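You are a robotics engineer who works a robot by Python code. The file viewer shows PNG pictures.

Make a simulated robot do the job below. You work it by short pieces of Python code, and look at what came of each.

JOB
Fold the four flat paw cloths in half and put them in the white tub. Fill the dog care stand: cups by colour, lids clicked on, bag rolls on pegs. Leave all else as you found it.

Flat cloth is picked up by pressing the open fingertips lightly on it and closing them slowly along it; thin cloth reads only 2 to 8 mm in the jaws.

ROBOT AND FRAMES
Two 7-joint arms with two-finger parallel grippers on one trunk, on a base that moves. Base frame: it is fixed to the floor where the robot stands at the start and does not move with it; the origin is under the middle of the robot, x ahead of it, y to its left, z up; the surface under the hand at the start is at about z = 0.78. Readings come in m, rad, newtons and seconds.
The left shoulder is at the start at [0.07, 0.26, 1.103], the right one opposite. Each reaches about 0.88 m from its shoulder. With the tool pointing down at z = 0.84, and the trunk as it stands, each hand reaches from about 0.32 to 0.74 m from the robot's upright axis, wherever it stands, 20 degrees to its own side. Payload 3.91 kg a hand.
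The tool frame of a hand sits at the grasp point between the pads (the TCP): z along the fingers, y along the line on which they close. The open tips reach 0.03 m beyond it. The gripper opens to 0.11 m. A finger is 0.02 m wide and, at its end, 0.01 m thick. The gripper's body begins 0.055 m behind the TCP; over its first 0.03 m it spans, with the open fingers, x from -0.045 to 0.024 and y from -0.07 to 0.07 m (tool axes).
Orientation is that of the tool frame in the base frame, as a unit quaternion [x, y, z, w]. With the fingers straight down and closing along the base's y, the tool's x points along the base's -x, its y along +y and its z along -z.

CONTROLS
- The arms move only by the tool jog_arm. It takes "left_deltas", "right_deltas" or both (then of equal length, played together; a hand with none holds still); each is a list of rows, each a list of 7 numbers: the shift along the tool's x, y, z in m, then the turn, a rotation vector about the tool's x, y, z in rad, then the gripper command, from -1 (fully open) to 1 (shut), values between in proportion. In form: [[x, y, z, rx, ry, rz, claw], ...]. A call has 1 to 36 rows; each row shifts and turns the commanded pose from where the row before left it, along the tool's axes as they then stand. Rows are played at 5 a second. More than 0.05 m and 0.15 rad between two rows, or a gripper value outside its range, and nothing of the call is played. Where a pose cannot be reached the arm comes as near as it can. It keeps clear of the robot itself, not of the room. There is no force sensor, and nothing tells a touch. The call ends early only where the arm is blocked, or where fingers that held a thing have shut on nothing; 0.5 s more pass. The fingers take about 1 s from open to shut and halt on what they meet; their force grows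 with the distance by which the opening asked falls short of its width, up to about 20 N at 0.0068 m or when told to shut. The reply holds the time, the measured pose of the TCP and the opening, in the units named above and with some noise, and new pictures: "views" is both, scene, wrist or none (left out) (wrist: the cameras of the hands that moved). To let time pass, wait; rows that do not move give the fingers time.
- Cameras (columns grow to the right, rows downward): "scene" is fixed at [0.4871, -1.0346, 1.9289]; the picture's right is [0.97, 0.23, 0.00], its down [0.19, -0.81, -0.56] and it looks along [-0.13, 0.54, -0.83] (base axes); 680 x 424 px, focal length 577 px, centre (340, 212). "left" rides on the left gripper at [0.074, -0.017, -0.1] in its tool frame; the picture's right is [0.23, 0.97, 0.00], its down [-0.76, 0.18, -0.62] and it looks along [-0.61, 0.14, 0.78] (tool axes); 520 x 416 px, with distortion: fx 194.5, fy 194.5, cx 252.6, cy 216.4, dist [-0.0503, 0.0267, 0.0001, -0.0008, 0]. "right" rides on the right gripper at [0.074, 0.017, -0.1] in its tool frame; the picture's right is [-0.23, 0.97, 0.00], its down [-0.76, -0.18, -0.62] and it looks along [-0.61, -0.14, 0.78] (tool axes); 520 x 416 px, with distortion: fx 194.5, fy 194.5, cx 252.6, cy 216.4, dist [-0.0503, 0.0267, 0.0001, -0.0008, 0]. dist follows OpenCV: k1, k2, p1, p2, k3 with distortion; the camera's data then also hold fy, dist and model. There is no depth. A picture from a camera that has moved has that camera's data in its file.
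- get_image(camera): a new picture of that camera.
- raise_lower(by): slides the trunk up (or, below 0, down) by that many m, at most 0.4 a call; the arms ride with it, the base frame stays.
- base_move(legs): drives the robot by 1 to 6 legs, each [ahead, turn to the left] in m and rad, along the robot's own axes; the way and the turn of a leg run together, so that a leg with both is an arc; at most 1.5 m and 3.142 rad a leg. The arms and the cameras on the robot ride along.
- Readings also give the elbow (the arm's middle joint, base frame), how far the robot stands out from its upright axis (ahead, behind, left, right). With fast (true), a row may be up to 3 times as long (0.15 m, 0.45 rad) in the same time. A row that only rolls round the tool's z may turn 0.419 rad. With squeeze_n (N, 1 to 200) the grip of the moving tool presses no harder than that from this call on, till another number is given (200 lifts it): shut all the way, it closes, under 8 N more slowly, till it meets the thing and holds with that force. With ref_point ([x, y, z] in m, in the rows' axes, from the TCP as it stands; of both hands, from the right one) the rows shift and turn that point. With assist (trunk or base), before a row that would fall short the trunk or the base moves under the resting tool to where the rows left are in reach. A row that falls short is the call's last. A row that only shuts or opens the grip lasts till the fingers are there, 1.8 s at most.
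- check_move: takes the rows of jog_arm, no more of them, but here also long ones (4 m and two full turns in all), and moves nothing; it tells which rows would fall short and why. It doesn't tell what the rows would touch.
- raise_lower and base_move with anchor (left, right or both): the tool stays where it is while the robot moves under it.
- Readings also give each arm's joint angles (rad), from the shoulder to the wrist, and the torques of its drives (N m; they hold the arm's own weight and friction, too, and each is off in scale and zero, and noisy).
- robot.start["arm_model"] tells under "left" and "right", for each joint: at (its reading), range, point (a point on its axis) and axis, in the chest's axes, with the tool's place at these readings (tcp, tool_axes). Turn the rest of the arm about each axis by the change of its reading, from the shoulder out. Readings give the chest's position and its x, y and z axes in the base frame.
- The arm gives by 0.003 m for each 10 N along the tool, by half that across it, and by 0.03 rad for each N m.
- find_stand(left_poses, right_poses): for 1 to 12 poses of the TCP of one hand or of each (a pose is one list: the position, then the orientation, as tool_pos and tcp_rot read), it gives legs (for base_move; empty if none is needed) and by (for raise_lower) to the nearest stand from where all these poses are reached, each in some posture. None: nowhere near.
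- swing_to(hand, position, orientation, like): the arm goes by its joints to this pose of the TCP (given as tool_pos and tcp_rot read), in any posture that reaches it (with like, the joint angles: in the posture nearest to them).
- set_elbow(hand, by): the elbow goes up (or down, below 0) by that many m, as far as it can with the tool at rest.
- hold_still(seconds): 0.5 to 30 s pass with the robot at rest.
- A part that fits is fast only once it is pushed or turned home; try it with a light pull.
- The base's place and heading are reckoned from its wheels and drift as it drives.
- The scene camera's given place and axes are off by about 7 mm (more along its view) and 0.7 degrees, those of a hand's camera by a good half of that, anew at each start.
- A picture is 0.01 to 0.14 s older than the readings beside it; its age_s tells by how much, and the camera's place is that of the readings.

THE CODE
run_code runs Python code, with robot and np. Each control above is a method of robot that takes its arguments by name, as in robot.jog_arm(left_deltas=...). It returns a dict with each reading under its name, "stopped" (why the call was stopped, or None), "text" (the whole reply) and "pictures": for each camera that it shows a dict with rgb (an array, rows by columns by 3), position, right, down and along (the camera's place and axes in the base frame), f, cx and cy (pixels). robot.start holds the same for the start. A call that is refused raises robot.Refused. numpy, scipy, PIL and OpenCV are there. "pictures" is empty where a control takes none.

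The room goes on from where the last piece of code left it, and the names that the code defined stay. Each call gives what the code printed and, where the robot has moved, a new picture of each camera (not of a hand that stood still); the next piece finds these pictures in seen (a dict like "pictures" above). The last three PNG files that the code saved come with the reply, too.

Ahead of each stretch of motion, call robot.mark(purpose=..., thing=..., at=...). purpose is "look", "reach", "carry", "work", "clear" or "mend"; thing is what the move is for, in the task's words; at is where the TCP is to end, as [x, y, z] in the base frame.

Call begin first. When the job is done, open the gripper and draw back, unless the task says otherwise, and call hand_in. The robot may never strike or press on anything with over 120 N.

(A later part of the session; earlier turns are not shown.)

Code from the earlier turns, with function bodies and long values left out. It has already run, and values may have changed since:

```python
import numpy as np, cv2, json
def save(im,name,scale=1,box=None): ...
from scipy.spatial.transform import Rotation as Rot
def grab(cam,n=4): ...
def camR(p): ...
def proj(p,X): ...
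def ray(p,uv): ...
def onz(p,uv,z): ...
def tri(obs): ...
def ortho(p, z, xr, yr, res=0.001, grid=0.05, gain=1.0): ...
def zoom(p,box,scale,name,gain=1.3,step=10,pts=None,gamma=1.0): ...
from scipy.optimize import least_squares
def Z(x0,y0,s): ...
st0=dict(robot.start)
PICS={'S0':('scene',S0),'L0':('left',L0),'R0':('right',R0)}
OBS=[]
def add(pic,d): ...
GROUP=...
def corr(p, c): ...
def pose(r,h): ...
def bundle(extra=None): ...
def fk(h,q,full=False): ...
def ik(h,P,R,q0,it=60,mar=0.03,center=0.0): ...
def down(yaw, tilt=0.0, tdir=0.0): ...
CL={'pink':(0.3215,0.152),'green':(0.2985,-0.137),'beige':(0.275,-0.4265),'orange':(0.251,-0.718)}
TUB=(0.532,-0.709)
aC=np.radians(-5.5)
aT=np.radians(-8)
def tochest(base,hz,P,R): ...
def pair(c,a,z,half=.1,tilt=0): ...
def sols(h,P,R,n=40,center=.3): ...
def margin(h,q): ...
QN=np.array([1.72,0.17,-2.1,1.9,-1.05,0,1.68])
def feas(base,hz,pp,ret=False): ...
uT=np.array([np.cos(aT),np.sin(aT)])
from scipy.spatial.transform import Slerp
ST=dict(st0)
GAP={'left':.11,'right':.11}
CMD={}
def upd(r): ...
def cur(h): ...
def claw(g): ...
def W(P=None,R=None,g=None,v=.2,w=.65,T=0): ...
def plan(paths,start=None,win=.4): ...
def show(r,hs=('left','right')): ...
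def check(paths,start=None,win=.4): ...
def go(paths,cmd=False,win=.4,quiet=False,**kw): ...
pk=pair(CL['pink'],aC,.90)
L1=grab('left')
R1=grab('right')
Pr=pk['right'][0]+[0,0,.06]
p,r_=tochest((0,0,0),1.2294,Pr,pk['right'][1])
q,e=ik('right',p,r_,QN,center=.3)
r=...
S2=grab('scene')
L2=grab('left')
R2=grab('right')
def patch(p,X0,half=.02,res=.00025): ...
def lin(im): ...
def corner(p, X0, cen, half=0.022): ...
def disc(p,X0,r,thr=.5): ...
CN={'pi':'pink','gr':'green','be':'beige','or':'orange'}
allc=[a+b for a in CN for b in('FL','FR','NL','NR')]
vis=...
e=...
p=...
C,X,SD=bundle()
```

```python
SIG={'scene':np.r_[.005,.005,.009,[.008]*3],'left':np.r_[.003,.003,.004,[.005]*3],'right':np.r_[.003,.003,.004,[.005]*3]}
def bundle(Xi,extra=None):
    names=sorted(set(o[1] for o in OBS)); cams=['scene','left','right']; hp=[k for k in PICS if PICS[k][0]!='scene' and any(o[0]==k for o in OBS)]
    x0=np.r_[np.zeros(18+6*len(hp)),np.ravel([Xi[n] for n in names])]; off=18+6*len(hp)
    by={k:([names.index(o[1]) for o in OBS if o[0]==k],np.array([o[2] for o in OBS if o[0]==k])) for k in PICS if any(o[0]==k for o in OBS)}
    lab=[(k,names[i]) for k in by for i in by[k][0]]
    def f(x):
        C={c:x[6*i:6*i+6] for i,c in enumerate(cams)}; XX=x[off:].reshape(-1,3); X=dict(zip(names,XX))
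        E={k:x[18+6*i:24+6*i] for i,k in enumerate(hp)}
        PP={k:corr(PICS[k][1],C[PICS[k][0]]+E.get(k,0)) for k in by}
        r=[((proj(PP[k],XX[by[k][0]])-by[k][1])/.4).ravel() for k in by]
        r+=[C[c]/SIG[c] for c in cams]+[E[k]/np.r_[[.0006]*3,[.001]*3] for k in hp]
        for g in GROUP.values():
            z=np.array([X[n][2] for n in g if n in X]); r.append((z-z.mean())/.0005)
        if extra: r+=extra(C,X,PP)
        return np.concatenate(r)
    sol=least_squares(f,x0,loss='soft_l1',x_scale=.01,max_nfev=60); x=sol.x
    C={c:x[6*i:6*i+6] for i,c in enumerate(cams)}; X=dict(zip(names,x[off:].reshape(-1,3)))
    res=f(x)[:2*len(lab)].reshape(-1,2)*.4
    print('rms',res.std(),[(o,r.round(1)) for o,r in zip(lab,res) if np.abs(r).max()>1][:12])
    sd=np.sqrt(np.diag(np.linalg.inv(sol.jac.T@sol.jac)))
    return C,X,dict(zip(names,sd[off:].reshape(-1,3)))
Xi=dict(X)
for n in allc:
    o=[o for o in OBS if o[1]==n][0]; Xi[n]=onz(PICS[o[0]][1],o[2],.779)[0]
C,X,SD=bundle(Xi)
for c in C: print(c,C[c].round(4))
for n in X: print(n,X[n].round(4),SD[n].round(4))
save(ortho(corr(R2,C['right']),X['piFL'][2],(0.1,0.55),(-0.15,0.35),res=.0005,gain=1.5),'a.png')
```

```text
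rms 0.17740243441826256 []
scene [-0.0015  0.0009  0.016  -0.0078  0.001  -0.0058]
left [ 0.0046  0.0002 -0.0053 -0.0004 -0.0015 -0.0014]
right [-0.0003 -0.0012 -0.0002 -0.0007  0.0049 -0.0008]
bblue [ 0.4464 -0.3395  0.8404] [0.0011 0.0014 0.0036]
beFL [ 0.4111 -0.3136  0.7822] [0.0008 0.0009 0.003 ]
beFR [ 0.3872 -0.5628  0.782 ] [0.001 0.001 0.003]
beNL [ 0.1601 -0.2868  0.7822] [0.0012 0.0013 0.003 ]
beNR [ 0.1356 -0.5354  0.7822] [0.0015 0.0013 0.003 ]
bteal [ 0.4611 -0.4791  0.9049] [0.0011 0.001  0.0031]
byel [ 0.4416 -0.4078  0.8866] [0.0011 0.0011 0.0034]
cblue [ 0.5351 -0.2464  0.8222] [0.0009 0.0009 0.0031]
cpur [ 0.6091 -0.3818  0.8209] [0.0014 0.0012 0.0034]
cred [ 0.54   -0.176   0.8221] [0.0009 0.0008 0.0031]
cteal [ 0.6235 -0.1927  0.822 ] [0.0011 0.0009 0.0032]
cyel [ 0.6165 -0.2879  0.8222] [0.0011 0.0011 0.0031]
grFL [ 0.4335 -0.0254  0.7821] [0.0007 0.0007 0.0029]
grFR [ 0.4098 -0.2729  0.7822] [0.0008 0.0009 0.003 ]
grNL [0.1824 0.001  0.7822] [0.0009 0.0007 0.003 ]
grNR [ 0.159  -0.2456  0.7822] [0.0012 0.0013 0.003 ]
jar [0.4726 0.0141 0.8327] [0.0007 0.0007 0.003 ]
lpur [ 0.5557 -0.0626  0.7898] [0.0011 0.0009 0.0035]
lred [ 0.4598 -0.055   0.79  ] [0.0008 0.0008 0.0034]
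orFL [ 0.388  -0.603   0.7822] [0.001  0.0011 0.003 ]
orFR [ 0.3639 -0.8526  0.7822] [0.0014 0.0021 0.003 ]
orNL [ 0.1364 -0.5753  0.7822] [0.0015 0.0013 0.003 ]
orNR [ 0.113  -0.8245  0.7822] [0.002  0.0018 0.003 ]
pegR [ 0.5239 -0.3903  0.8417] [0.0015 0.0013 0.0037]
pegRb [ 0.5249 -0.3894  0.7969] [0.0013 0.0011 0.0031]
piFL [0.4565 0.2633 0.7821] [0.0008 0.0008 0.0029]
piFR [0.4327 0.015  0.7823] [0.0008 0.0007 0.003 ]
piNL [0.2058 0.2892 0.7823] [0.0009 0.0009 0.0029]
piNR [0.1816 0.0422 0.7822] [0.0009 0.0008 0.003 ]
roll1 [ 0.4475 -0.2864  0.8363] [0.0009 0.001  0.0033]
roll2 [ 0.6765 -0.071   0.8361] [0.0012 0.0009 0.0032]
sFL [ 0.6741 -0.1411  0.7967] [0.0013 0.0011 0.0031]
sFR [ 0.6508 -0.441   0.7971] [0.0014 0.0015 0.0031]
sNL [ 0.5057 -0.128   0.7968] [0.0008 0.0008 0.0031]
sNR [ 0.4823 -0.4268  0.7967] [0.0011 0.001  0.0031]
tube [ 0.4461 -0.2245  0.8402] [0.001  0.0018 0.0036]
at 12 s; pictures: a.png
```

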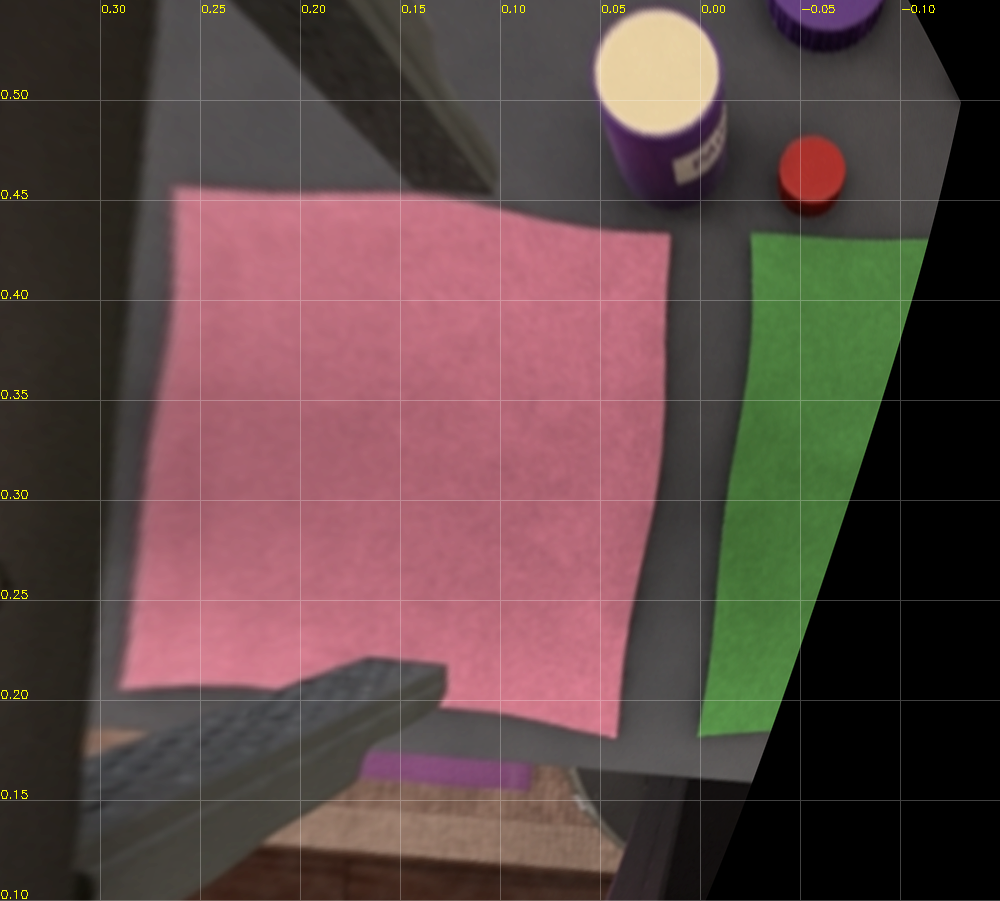

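```python
def rd(n=3):
    rs=[robot.get_image(camera='scene') for i in range(n)]
    return rs
r=robot.get_image(camera='scene'); print([k for k in r])
def force(h,t0,r=None):
    r=r or ST; J=fk(h,r[h+'_joint angles'],True)[2][:3]; dt=np.array(r[h+'_joint torques'])-t0
    w=np.array([1,1,1,1,2,2,0.]); return -np.linalg.lstsq((J*w).T,dt*w,rcond=None)[0]
PL=np.array([.329,.251,.82]);PR=np.array([.309,.048,.82]); RL,RR=pk['left'][1],pk['right'][1]
robot.mark(purpose='reach',thing='pink paw cloth',at=[.329,.251,.81])
go({'left':[W(PL+[0,0,.03],RL,.045),W(PL,v=.08)],'right':[W(PR+[0,0,.03],RR,.045),W(PR,v=.08)]})
T0={h:np.array(ST[h+'_joint torques']) for h in('left','right')}
for z in (.814,.811,.8085):
    go({'left':[W(np.r_[PL[:2],z])],'right':[W(np.r_[PR[:2],z])]},cmd=True,win=.2)
    F={h:force(h,T0[h]) for h in T0}; print(z,{h:F[h].round(1) for h in F})
    if min(cur(h)[0][2]-z for h in T0)>.001: break
```

```text
['stopped', 'text', 'taken', 'pictures']
t 13.9 stopped: None base [0.0017, 0.0026, 0.002] chest 1.2283
  left [0.3283 0.2511 0.8203] gap 0.0459 err mm [-0.7  0.1  0.3] deg 0.4 q [1.492, 0.614, -2.171, 2.318, -1.107, -0.469, 1.52] tq [11.12, 1.05, 6.41, 2.75, -0.05, 0.03, -0.21]
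  right [0.3087 0.0477 0.8203] gap 0.0446 err mm [-0.3 -0.3  0.3] deg 0.2 q [1.475, -0.269, -2.035, 1.869, -1.173, -0.213, 2.213] tq [14.98, -1.49, 7.58, 0.51, 0.18, -0.07, -0.02]
t 15.0 stopped: None base [0.0017, 0.0026, 0.002] chest 1.2284
  left [0.3286 0.2514 0.8145] gap 0.0443 err mm [-0.4  0.4  0.5] deg 0.4 q [1.477, 0.614, -2.171, 2.302, -1.1, -0.478, 1.501] tq [10.99, 0.87, 5.68, 2.44, -0.02, 0.07, -0.22]
  right [0.309  0.048  0.8148] gap 0.0446 err mm [-0.   0.   0.8] deg 0.2 q [1.463, -0.271, -2.046, 1.855, -1.168, -0.222, 2.203] tq [14.34, -2.03, 6.92, 0.42, 0.25, -0.03, -0.04]
0.814 {'left': array([-0.1, -0.2,  1.7]), 'right': array([ 0.4, -0.3,  2.6])}
t 15.7 stopped: None base [0.0017, 0.0026, 0.002] chest 1.2286
  left [0.3286 0.2513 0.8137] gap 0.0443 err mm [-0.4  0.3  2.7] deg 0.3 q [1.473, 0.614, -2.171, 2.299, -1.098, -0.48, 1.497] tq [9.71, 0.37, 5.15, 2.12, 0.27, 0.15, -0.16]
  right [0.3089 0.048  0.8139] gap 0.0446 err mm [-0.1  0.   2.9] deg 0.2 q [1.461, -0.271, -2.047, 1.852, -1.166, -0.223, 2.199] tq [12.3, -2.44, 5.43, -0.3, 0.52, -0.16, -0.1]
0.811 {'left': array([0.3, 1. , 6.4]), 'right': array([ 0.4, -1.9, 11.3])}
at 16 s; pictures: scene, right, left
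```

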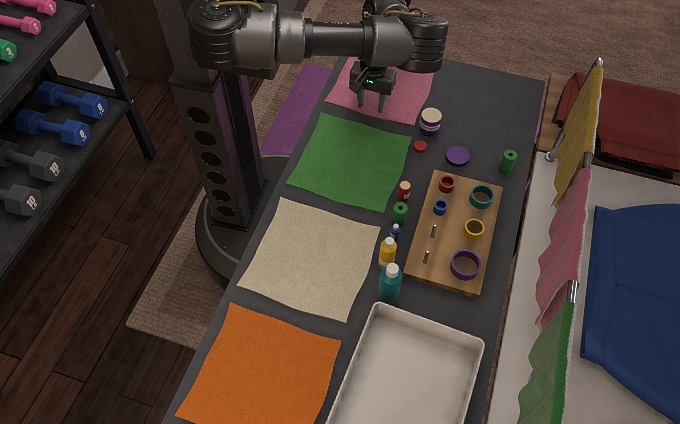

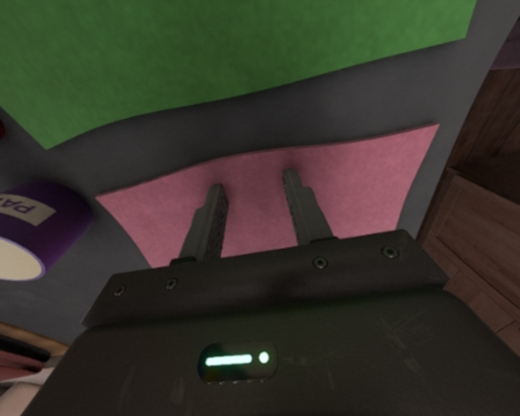

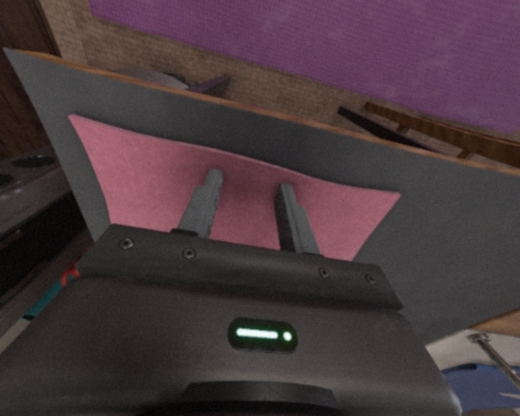

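```python
L3=grab('left');R3=grab('right')
def pinch(hs=('left','right'),step=.005):
    g0=max(GAP[h] for h in hs); n=int(round(g0/step)); gs=np.linspace(g0,0,n+1)[1:]
    rows=[[0,0,0,0,0,0,claw(g)] for g in gs]
    r=upd(robot.jog_arm(**{h+'_deltas':rows for h in hs}))
    for h in hs: GAP[h]=0.
    show(r,hs); return r
robot.mark(purpose='reach',thing='pink paw cloth',at=[.329,.251,.811])
r=pinch(); print(r['text'][:300])
```

```text
t 24.3 stopped: None base [0.0017, 0.0026, 0.002] chest 1.2284
  left [0.3284 0.2508 0.8136] gap 0.0074 err mm [-0.6 -0.2  2.6] deg 0.3 q [1.473, 0.611, -2.171, 2.3, -1.101, -0.483, 1.504] tq [9.29, 0.15, 4.75, 2.24, 0.31, 0.31, -0.22]
  right [0.3082 0.0484 0.8138] gap 0.0068 err mm [-0.8  0.4  2.8] deg 0.5 q [1.461, -0.276, -2.047, 1.847, -1.171, -0.215, 2.194] tq [13.17, -2.11, 5.82, -0.31, 0.21, -0.39, -0.11]
t: 24.3
left_tool_pos: [0.3284, 0.2508, 0.8136]
left_tcp_rot: [0.738, 0.674, 0.0, 0.0]
left_finger_gap: 0.0074
left_joint angles: [1.473, 0.611, -2.171, 2.3, -1.101, -0.483, 1.504]
left_joint torques: [9.29, 0.15, 4.75, 2.24, 0.31, 0.31, -0.22]
left_elbow: [0.391, 0.456, 1.173]
right_tool_pos: [0.30
at 24 s; pictures: scene, right, left
```

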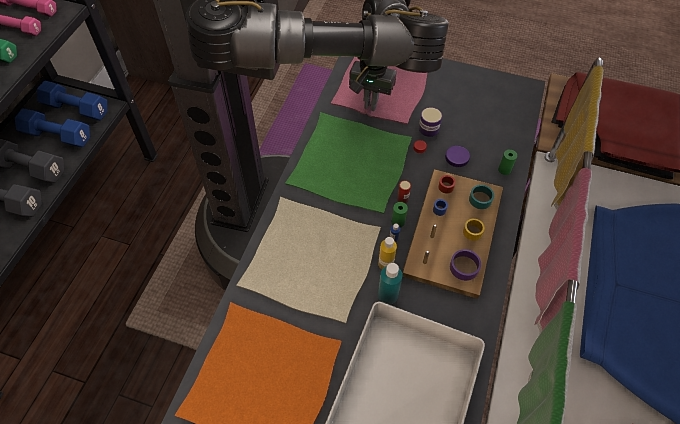

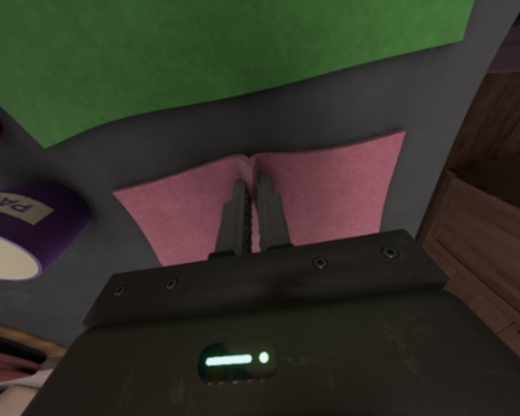

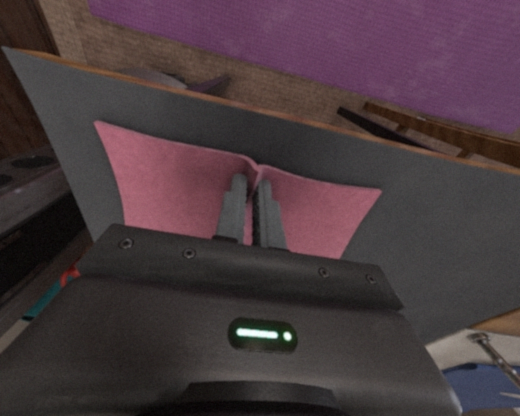

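```python
uC=np.array([np.cos(aC),np.sin(aC),0])
pth={h:[W(np.r_[CMD[h][0][:2],.87],v=.1),W(np.r_[CMD[h][0][:2],.99]+.055*uC,v=.12)] for h in('left','right')}
r=check(pth,CMD)
if 'every row' in r['text']:
    robot.mark(purpose='work',thing='pink paw cloth',at=[float(x) for x in pth['left'][-1]['P']])
    go(pth,cmd=True)
```

```text
11 rows: every row is in reach
t 27.0 stopped: None base [0.0017, 0.0026, 0.002] chest 1.2285
  left [0.3843 0.2455 0.9899] gap 0.0062 err mm [ 0.6 -0.2 -0.1] deg 0.3 q [1.96, 0.648, -2.016, 2.398, -1.208, 0.066, 1.6] tq [11.94, -2.13, 7.48, -1.01, -0.19, 0.13, -0.27]
  right [0.364  0.0434 0.9907] gap 0.0062 err mm [0.3 0.7 0.7] deg 0.4 q [1.869, -0.154, -1.787, 1.955, -1.222, 0.18, 2.199] tq [15.73, 1.49, 7.91, -2.29, 0.17, -0.21, -0.06]
at 27 s; pictures: scene, right, left
```

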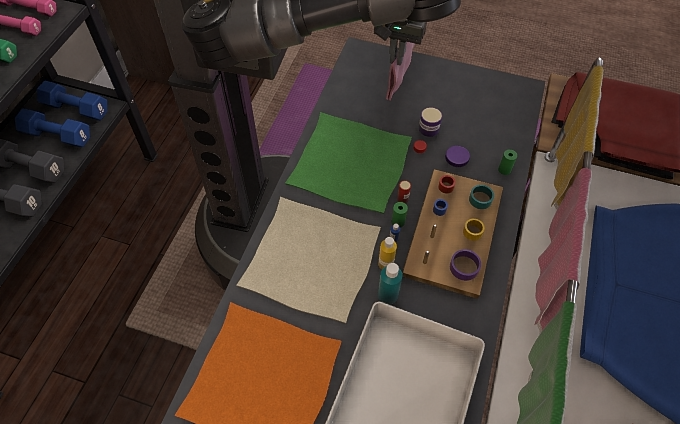

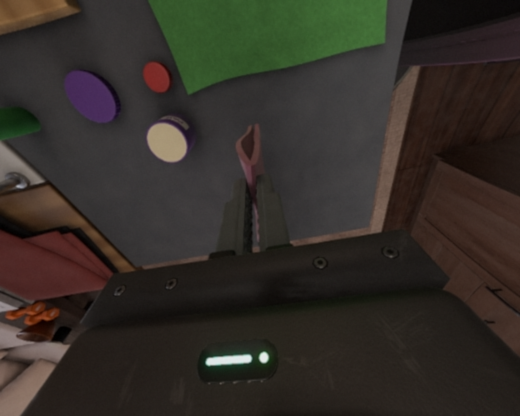

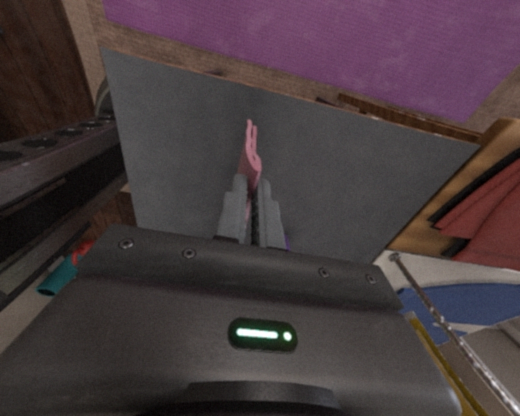

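```python
S4=grab('scene');L4=grab('left');R4=grab('right')
zoom(S4,(360,10,460,120),8,'a.png',gamma=.8)
zoom(R1,(0,0,260,416),3,'b.png',gain=1.2,gamma=.6)
zoom(S4,(100,0,380,424),3,'c.png',gain=1.1,gamma=.6)
print(ST['text'])
Rc1=corr(R1,C['right'])
print('floor things',onz(Rc1,[(20,125),(40,148),(64,148),(40,248),(100,207),(90,235)],0).round(2))
```

```text
t: 27.0
left_tool_pos: [0.3843, 0.2455, 0.9899]
left_tcp_rot: [0.739, 0.674, -0.001, 0.0]
left_finger_gap: 0.0062
left_joint angles: [1.96, 0.648, -2.016, 2.398, -1.208, 0.066, 1.6]
left_joint torques: [11.94, -2.13, 7.48, -1.01, -0.19, 0.13, -0.27]
left_elbow: [0.37, 0.466, 1.331]
right_tool_pos: [0.364, 0.0434, 0.9907]
right_tcp_rot: [-0.674, 0.739, -0.002, -0.002]
right_finger_gap: 0.0062
right_joint angles: [1.869, -0.154, -1.787, 1.955, -1.222, 0.18, 2.199]
right_joint torques: [15.73, 1.49, 7.91, -2.29, 0.17, -0.21, -0.06]
right_elbow: [0.425, -0.172, 1.325]
left joints allow a turn about the tool's z of: [4.538, -1.396]
right joints allow a turn about the tool's z of: [0.698, -5.236]
trunk travel left (down, up): [-0.733, 0.207]
robot x, y, heading: [0.0017, 0.0026, 0.002]
stands out: [0.5, 0.28, 0.54, 0.32]
chest position: [0.0004, 0.0001, 1.2285]
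chest axes: [[1.0, 0.0, -0.0003], [0.0, 1.0, 0.0], [0.0003, 0.0, 1.0]]
floor things [[ 0.3  -1.87  0.  ]
 [ 0.43 -1.88  0.  ]
 [ 0.46 -1.74  0.  ]
 [ 1.2  -2.73  0.  ]
 [ 0.92 -1.84  0.  ]
 [ 1.16 -2.15  0.  ]]
at 29 s; pictures: a.png, b.png, c.png
```

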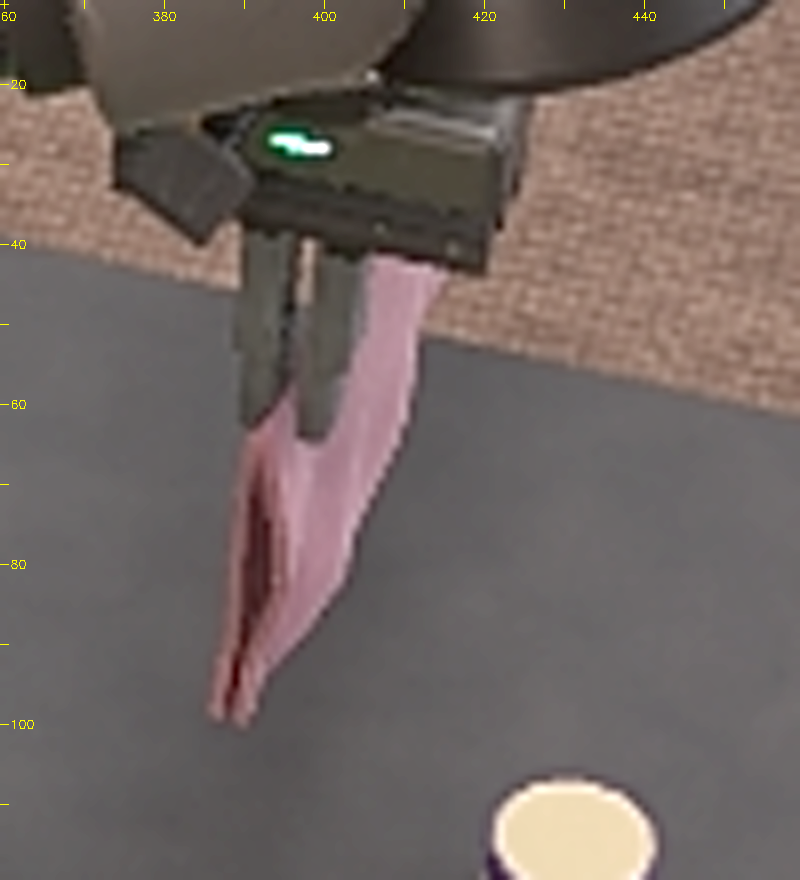

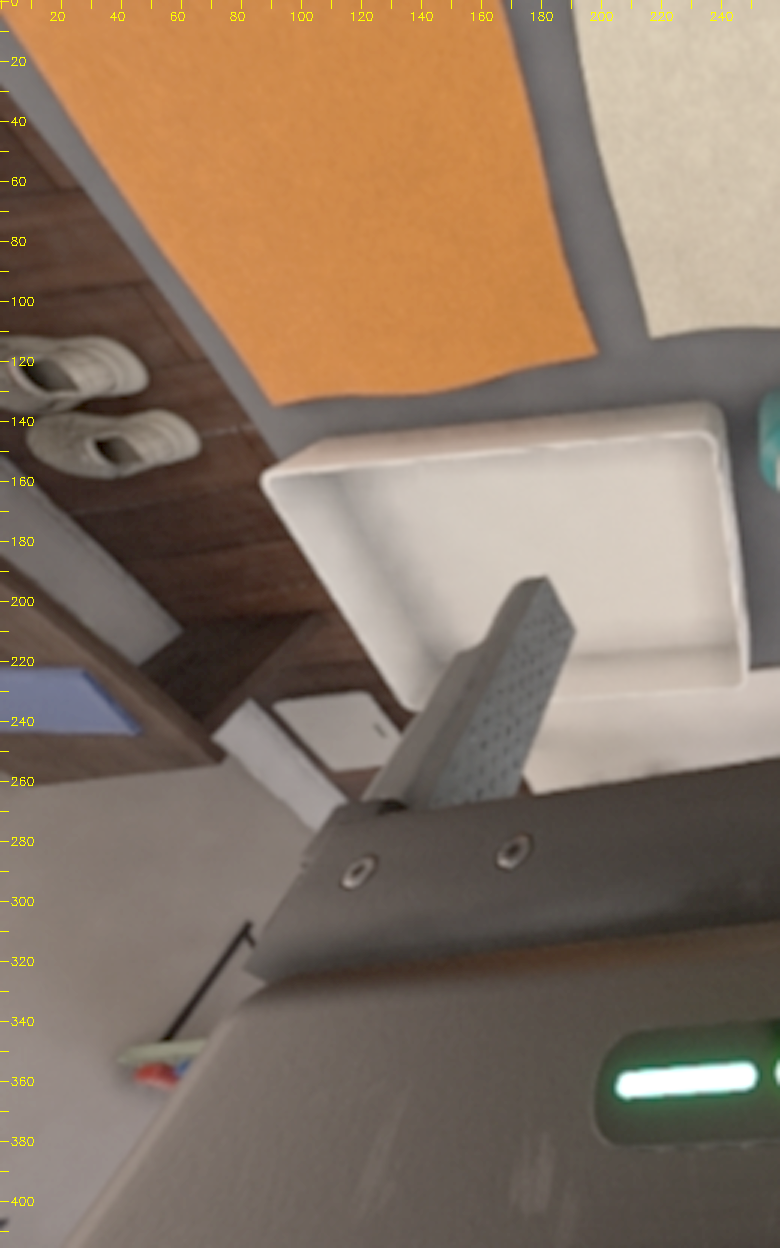

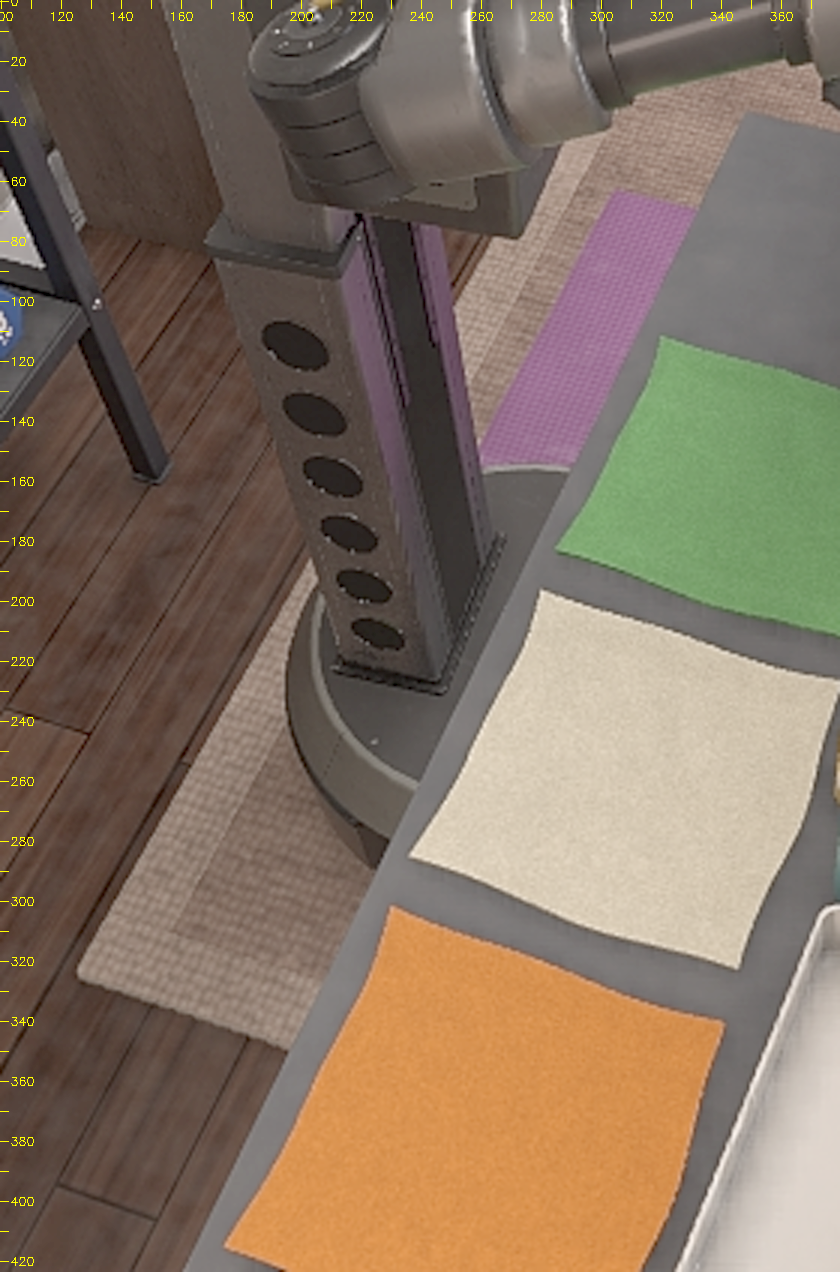

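```python
def ex_h(C,X,PP): return [np.array([(X['piFL'][2]-.7835)/.0007])]
C,X,SD=bundle(X,ex_h)
for c in C: print(c,C[c].round(4))
def cp(p,cam): return corr(p,C[cam])
save(ortho(cp(R1,'right'),.846,(0.33,0.75),(-0.95,-0.45),res=.0005,gain=1.4),'a.png')
save(ortho(cp(S4,'scene'),.846,(0.33,0.75),(-0.95,-0.45),res=.0005,gain=1.1),'b.png')
tl=np.radians(15)
tasks={'green':[pair(CL['green'],aC,.812),pair(CL['green'],aC,.97)],'beige':[pair(CL['beige'],aC,.812),pair(CL['beige'],aC,.97)],'orange':[pair(CL['orange'],aC,.812),pair(CL['orange'],aC,.97)],
 'tub':[pair(TUB+.085*uT,aT,.92,tilt=tl),pair(TUB+.06*uT,aT,.99,tilt=tl),pair(TUB-.08*uT,aT,.825,tilt=tl)]}
hd={'green':range(20,50,5),'beige':range(-10,16,5),'orange':range(-45,-10,5),'tub':range(-30,-5,5)}
for b in [(-.04,-.46),(-.06,-.48),(-.06,-.51),(-.08,-.5)]:
    print(b)
    for n in tasks:
        print('  ',n,[(a,round(float(min(feas((b[0],b[1],np.radians(a)),1.228,pp) for pp in tasks[n])),2)) for a in hd[n]])
```

```text
rms 0.1771687165248913 []
scene [-0.0016  0.0006  0.0154 -0.0075  0.0011 -0.006 ]
left [ 0.0046  0.0009 -0.0064 -0.0006 -0.0014 -0.0013]
right [-0.0003 -0.0005 -0.0012 -0.0009  0.0051 -0.0008]
(-0.04, -0.46)
   green [(20, 0.09), (25, 0.17), (30, 0.25), (35, 0.29), (40, 0.21), (45, 0.13)]
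   beige [(-10, -0.38), (-5, -0.18), (0, 0.03), (5, 0.03), (10, -0.17), (15, -0.36)]
   orange [(-45, 0.08), (-40, 0.16), (-35, 0.24), (-30, 0.3), (-25, 0.23), (-20, 0.14), (-15, 0.05)]
   tub [(-30, -0.1), (-25, 0.18), (-20, 0.34), (-15, 0.16), (-10, -0.1)]
(-0.06, -0.48)
   green [(20, 0.06), (25, 0.15), (30, 0.24), (35, 0.33), (40, 0.31), (45, 0.23)]
   beige [(-10, -0.3), (-5, -0.1), (0, 0.06), (5, 0.12), (10, 0.04), (15, -0.13)]
   orange [(-45, 0.03), (-40, 0.11), (-35, 0.19), (-30, 0.27), (-25, 0.28), (-20, 0.19), (-15, 0.11)]
   tub [(-30, -0.25), (-25, -0.06), (-20, 0.27), (-15, 0.19), (-10, -0.06)]
(-0.06, -0.51)
   green [(20, -0.02), (25, 0.08), (30, 0.18), (35, 0.28), (40, 0.36), (45, 0.29)]
   beige [(-10, -0.38), (-5, -0.19), (0, 0.03), (5, 0.11), (10, 0.12), (15, 0.04)]
   orange [(-45, -0.2), (-40, -0.02), (-35, 0.09), (-30, 0.17), (-25, 0.25), (-20, 0.17), (-15, 0.09)]
   tub [(-30, -0.28), (-25, -0.05), (-20, 0.23), (-15, 0.32), (-10, 0.12)]
(-0.08, -0.5)
   green [(20, 0.03), (25, 0.13), (30, 0.23), (35, 0.32), (40, 0.39), (45, 0.31)]
   beige [(-10, -0.2), (-5, 0.03), (0, 0.1), (5, 0.19), (10, 0.14), (15, 0.06)]
   orange [(-45, -0.07), (-40, 0.07), (-35, 0.15), (-30, 0.24), (-25, 0.32), (-20, 0.25), (-15, 0.17)]
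   tub [(-30, -0.42), (-25, -0.24), (-20, -0.02), (-15, 0.21), (-10, -0.05)]
at 29 s; pictures: a.png, b.png
```

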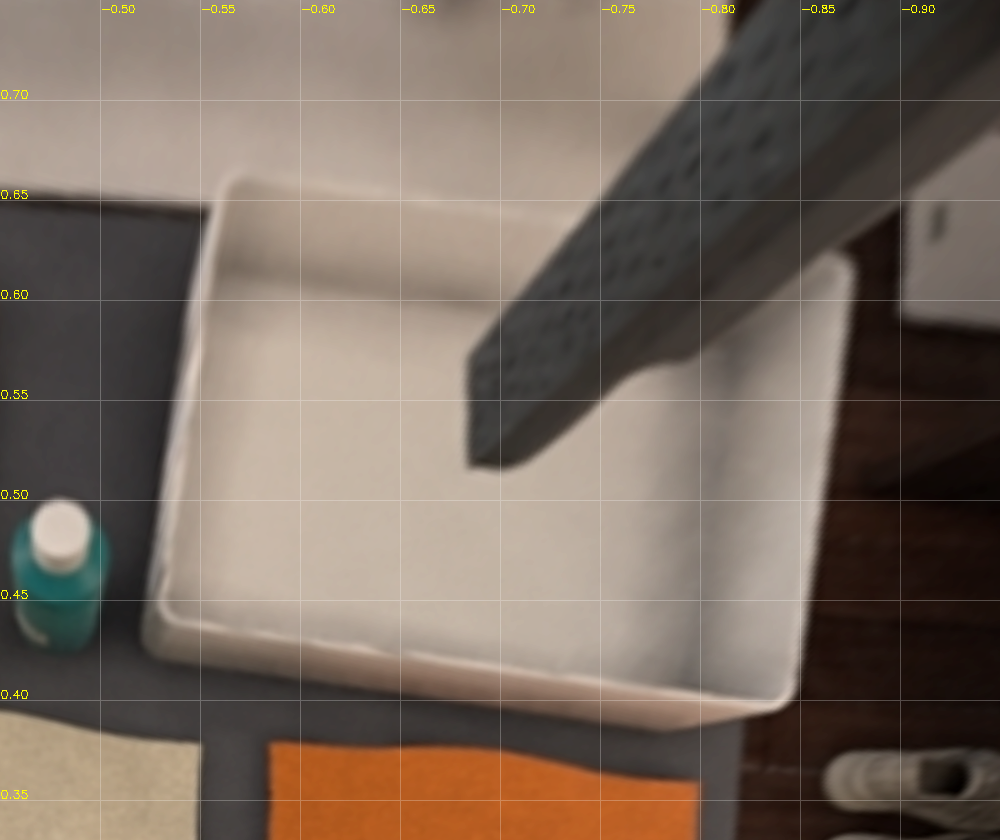

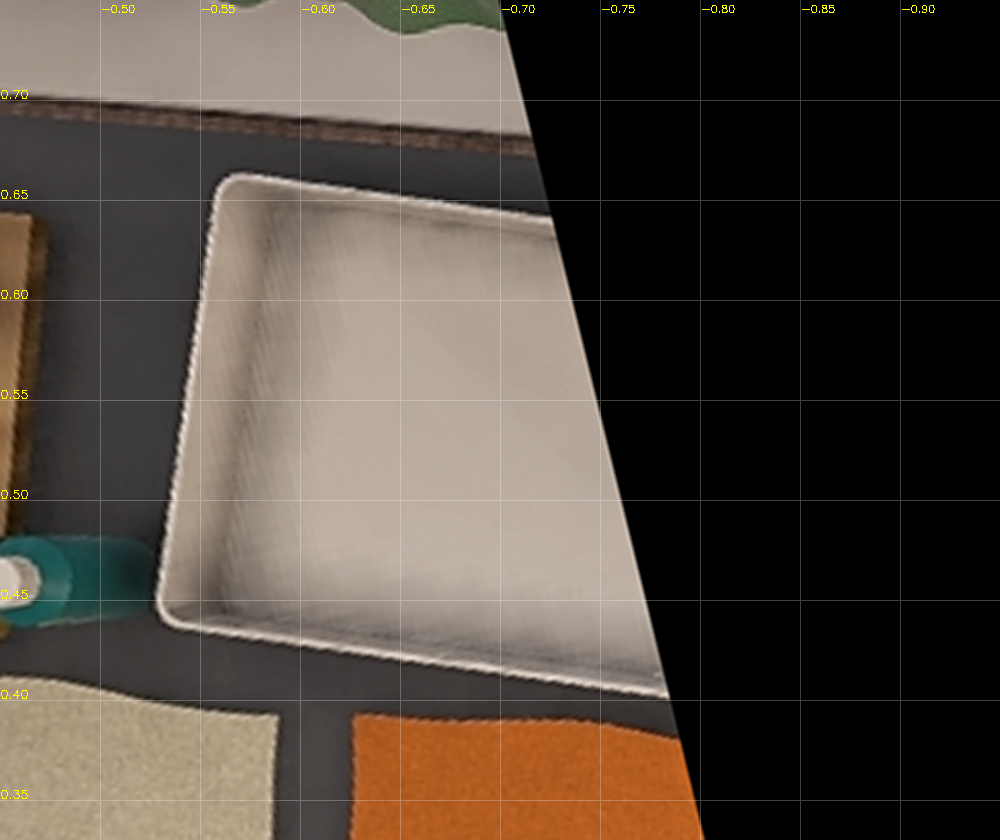

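```python
TUB=np.array([.530,-.703]); HALF=.102
def pw(c,a,z,tilt=0,half=None,**kw):
    pp=pair(c,a,z,half or HALF,tilt); return {h:W(pp[h][0],pp[h][1],**kw) for h in pp}
def seq(*ws): return {h:[w[h] for w in ws] for h in ws[0]}
def drive(legs,**kw):
    old=np.array(ST['robot x, y, heading']); offs={}
    for h in CMD:
        P,R=cur(h); offs[h]=(R.inv().apply(CMD[h][0]-P),R.inv()*CMD[h][1])
    r=upd(robot.base_move(legs=[[float(a),float(b)] for a,b in legs],**kw))
    for h in CMD:
        P,R=cur(h); CMD[h]=(P+R.apply(offs[h][0]),R*offs[h][1])
    show(r); return r
robot.mark(purpose='carry',thing='pink paw cloth',at=[.49,-.6,.83])
go(seq(pw((.385,0),0,.995)),cmd=True)
b=np.array(ST['robot x, y, heading']); d=np.array([-.06,-.49])-b[:2]; a=np.arctan2(d[1],d[0])
r=drive([[0,a-b[2]],[np.linalg.norm(d),0],[0,np.radians(-18)-a]]); print(r['text'][-400:])
```

```text
t 30.8 stopped: None base [0.0017, 0.0026, 0.002] chest 1.2297
  left [0.3862 0.1017 0.995 ] gap 0.0062 err mm [ 1.2 -0.3  0. ] deg 0.4 q [1.923, 0.227, -1.906, 2.244, -1.164, 0.119, 1.99] tq [12.24, 0.96, 7.99, -0.56, 0.07, -0.17, -0.23]
  right [ 0.385  -0.1015  0.9951] gap 0.0062 err mm [0.  0.5 0.1] deg 0.2 q [1.89, 0.236, -1.857, 2.251, -1.218, 0.113, 1.993] tq [16.26, -0.21, 6.89, -1.96, 0.04, -0.1, -0.08]
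t 42.4 stopped: None base [-0.0659, -0.4976, -0.321] chest 1.2263
  left [ 0.3296 -0.5247  0.995 ] gap 0.0047 err mm [ 1.  -0.7 -0. ] deg 0.4 q [1.922, 0.309, -1.913, 2.292, -1.155, 0.099, 1.955] tq [12.7, 0.31, 7.75, -0.94, -0.08, 0.0, -0.1]
  right [ 0.2654 -0.7172  0.9954] gap 0.0059 err mm [0.2 0.5 0.1] deg 0.2 q [1.902, 0.157, -1.84, 2.199, -1.23, 0.154, 2.019] tq [15.98, 0.27, 6.68, -2.04, 0.14, -0.11, -0.1]
84, 2.199, -1.23, 0.154, 2.019]
right_joint torques: [15.98, 0.27, 6.68, -2.04, 0.14, -0.11, -0.1]
right_elbow: [0.251, -0.909, 1.339]
trunk travel left (down, up): [-0.734, 0.206]
robot x, y, heading: [-0.0659, -0.4976, -0.321]
stands out: [0.5, 0.28, 0.39, 0.4]
chest position: [-0.0765, -0.5277, 1.2263]
chest axes: [[0.9496, -0.3135, 0.0001], [0.3134, 0.9493, 0.0247], [-0.0078, -0.0235, 0.9997]]
at 43 s; pictures: scene, right, left
```

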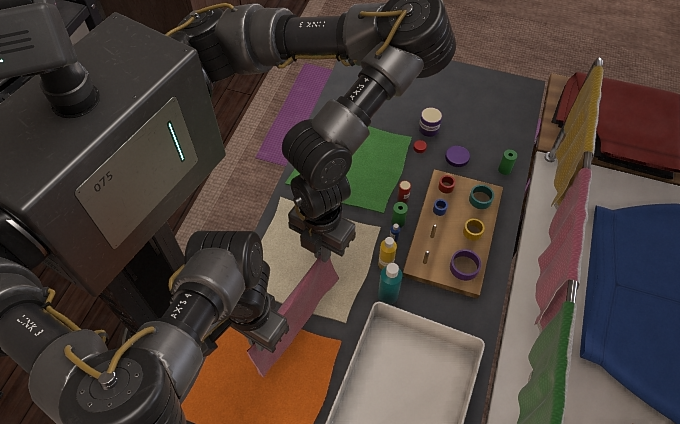

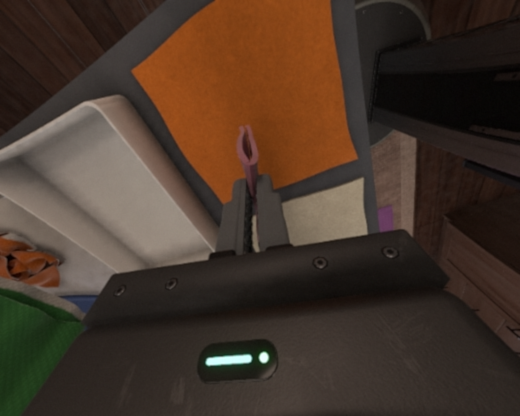

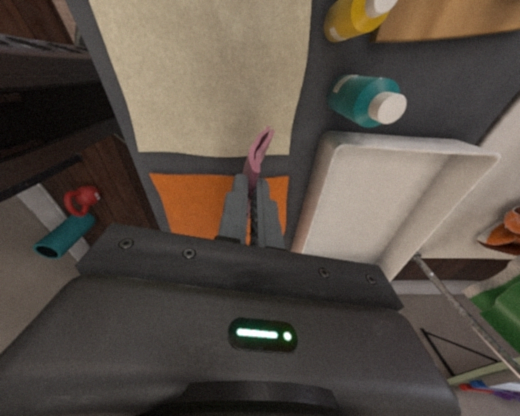

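```python
S5=grab('scene');L5=grab('left');R5=grab('right')
zoom(S5,(220,220,380,400),6,'a.png',gamma=.8)
zoom(L5,(200,100,320,220),6,'b.png',gamma=.8)
print(cur('left')[1].apply([0,0,1]),cur('right')[1].apply([0,0,1]))
for n in CL:
    CL[n]=np.mean([X[n[:2]+k][:2] for k in('FL','FR','NL','NR')],0)
for p,h,ns in[(L5,'left',['beFR','beNR','orNL','orFL']),(R5,'right',['orFR','orNL','beNL'])]:
    pc=cp(p,h)
    for n in ns:
        try:
            uv=corner(pc,X[n],CL[CN[n[:2]]]); print(h,n,((onz(pc,uv,X[n][2])[0]-X[n])*1000).round(1))
        except Exception as e: print(h,n,'fail')
a=ortho(cp(L5,'left'),.7835,(0.1,0.7),(-0.9,-0.3),gain=1.2);b=ortho(cp(R5,'right'),.7835,(0.1,0.7),(-0.9,-0.3),gain=1.5)
save(np.hstack([a,b]),'c.png',1.3)
```

```text
[-0.00514479  0.00367714 -0.99998   ] [-4.48225009e-04 -2.79340229e-03 -9.99995998e-01]
left beFR [-1.6 -6.8  0. ]
left beNR [-0.6 -7.6  0. ]
left orNL [-0.5 -7.3  0. ]
left orFL [-1.6 -5.7  0. ]
right orFR [-1.4 -5.5  0. ]
right orNL [-0.5 -6.5  0. ]
right beNL [-12.7   1.6   0. ]
at 46 s; pictures: a.png, b.png, c.png
```

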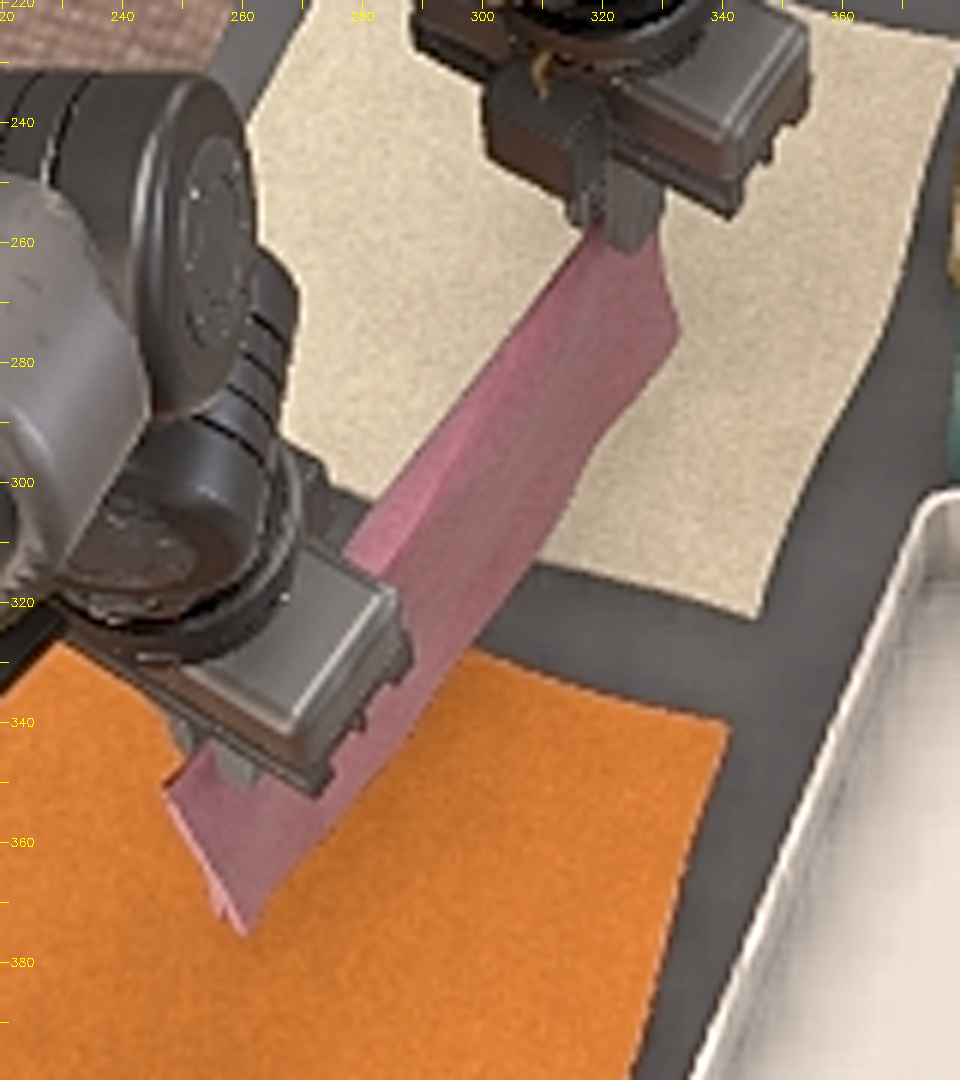

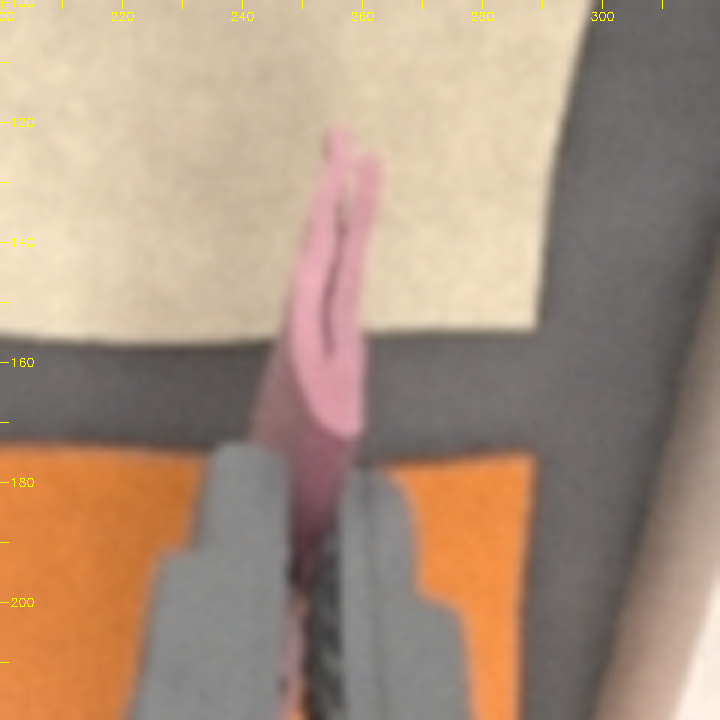

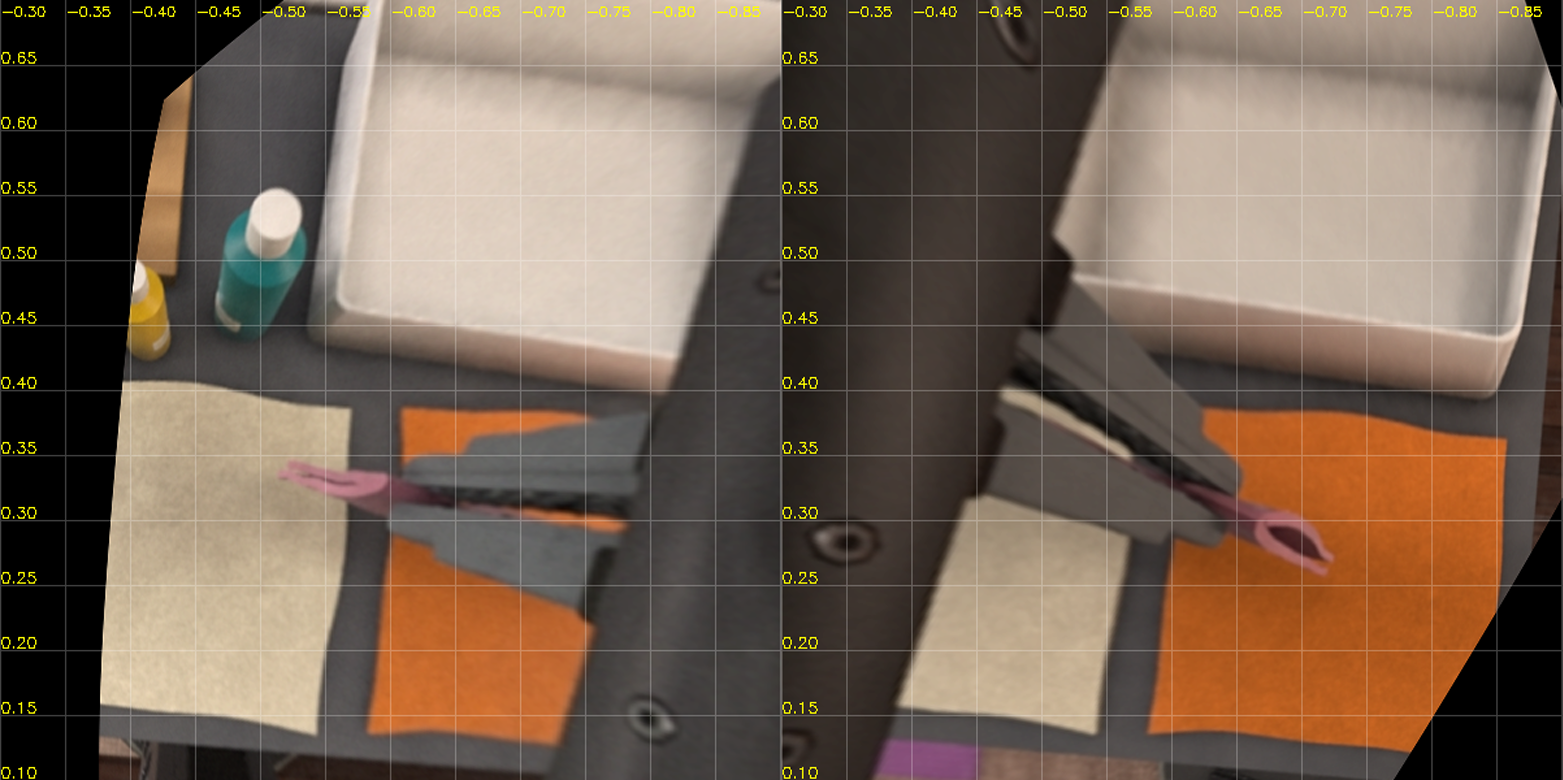

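```python
OFF=np.array([-.001,-.0065]); ZF=.785
def tubw(u,h,tilt=tl,vy=0,**kw):
    vT=np.array([-uT[1],uT[0]])
    return pw(TUB+OFF+(u-.03*np.sin(tilt))*uT+vy*vT,aT,ZF+h+.03*np.cos(tilt),tilt,**kw)
p1=seq(tubw(-.04,.19,tilt=tl*.7,v=.16),tubw(.05,.17,v=.12),tubw(.08,.125,v=.09),tubw(.05,.092,v=.07),tubw(.02,.065,v=.07))
r=check(p1,CMD)
if 'every row' in r['text']:
    robot.mark(purpose='carry',thing='pink paw cloth',at=[float(x) for x in tubw(-.035,.012)['left']['P']])
    go(p1,cmd=True)
```

```text
22 rows: every row is in reach
t 51.1 stopped: None base [-0.0659, -0.4976, -0.321] chest 1.2271
  left [ 0.556  -0.6079  0.8789] gap 0.0047 err mm [ 0.7  2.3 -0.1] deg 0.4 q [1.676, 0.119, -2.171, 1.361, -0.958, -0.03, 1.464] tq [16.13, 1.92, 6.3, -2.15, -0.1, -0.64, -0.27]
  right [ 0.5263 -0.811   0.88  ] gap 0.0047 err mm [-0.6  1.2  1. ] deg 0.2 q [1.634, 0.054, -2.121, 1.145, -0.962, 0.047, 0.979] tq [21.82, 0.14, 5.7, -3.54, 0.38, -0.62, -0.04]
at 51 s; pictures: scene, right, left
```

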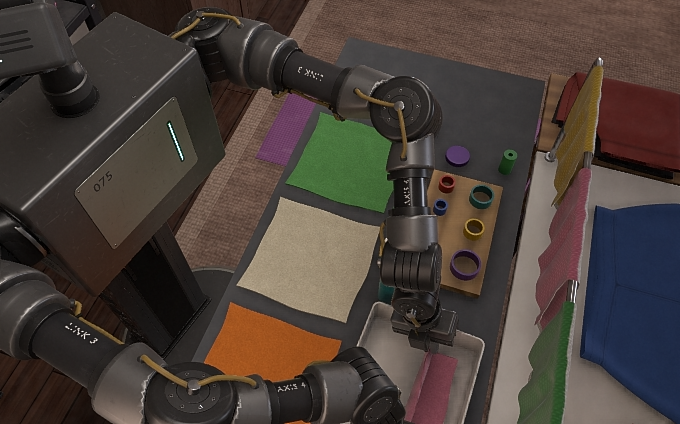

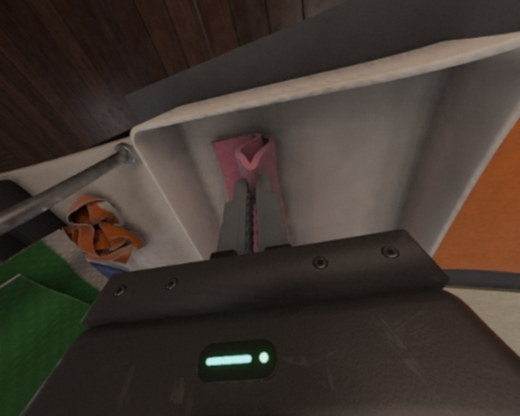

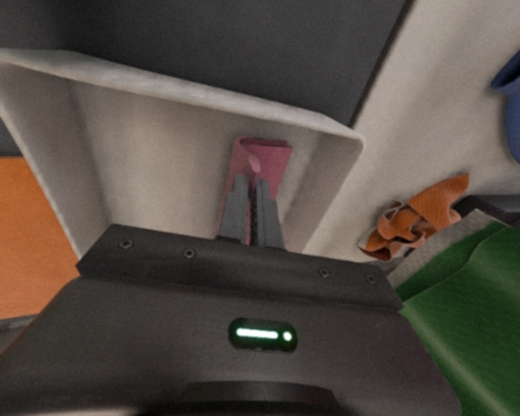

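```python
go(seq(tubw(-.02,.028,v=.07),tubw(-.04,.013,v=.06)),cmd=True)
La=grab('left',1);Ra=grab('right',1)
robot.mark(purpose='clear',thing='pink paw cloth',at=[float(x) for x in tubw(-.09,.12)['left']['P']])
go(seq(tubw(-.048,.015,g=.03,T=.6),tubw(-.066,.04,g=.045,v=.06),tubw(-.09,.13,v=.15)),cmd=True)
save(np.hstack([La['rgb'],Ra['rgb']]),'a.png',1.5)
```

```text
t 53.1 stopped: None base [-0.0659, -0.4976, -0.321] chest 1.2271
  left [ 0.4961 -0.5994  0.8274] gap 0.0047 err mm [0.2 2.4 0.4] deg 0.3 q [1.585, 0.126, -2.168, 1.529, -0.958, -0.22, 1.597] tq [15.23, 0.51, 7.05, -0.91, -0.42, -0.18, -0.19]
  right [ 0.4677 -0.8026  0.8275] gap 0.0047 err mm [0.2 1.3 0.5] deg 0.2 q [1.557, 0.143, -2.11, 1.389, -0.937, -0.164, 1.086] tq [21.32, -0.4, 6.67, -1.89, 0.18, -0.46, -0.06]
t 56.0 stopped: None base [-0.0659, -0.4976, -0.321] chest 1.2264
  left [ 0.4463 -0.5925  0.9434] gap 0.0434 err mm [-0.1  2.4 -0.6] deg 0.6 q [1.815, 0.169, -2.039, 1.88, -1.152, -0.147, 1.873] tq [13.99, 0.59, 7.71, -1.44, -0.07, -0.29, -0.26]
  right [ 0.4178 -0.7957  0.9443] gap 0.0443 err mm [-0.2  1.2  0.3] deg 0.1 q [1.801, 0.234, -2.021, 1.77, -1.105, -0.112, 1.337] tq [19.62, -0.19, 7.22, -2.8, 0.34, -0.35, -0.08]
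at 56 s; pictures: scene, right, left, a.png
```

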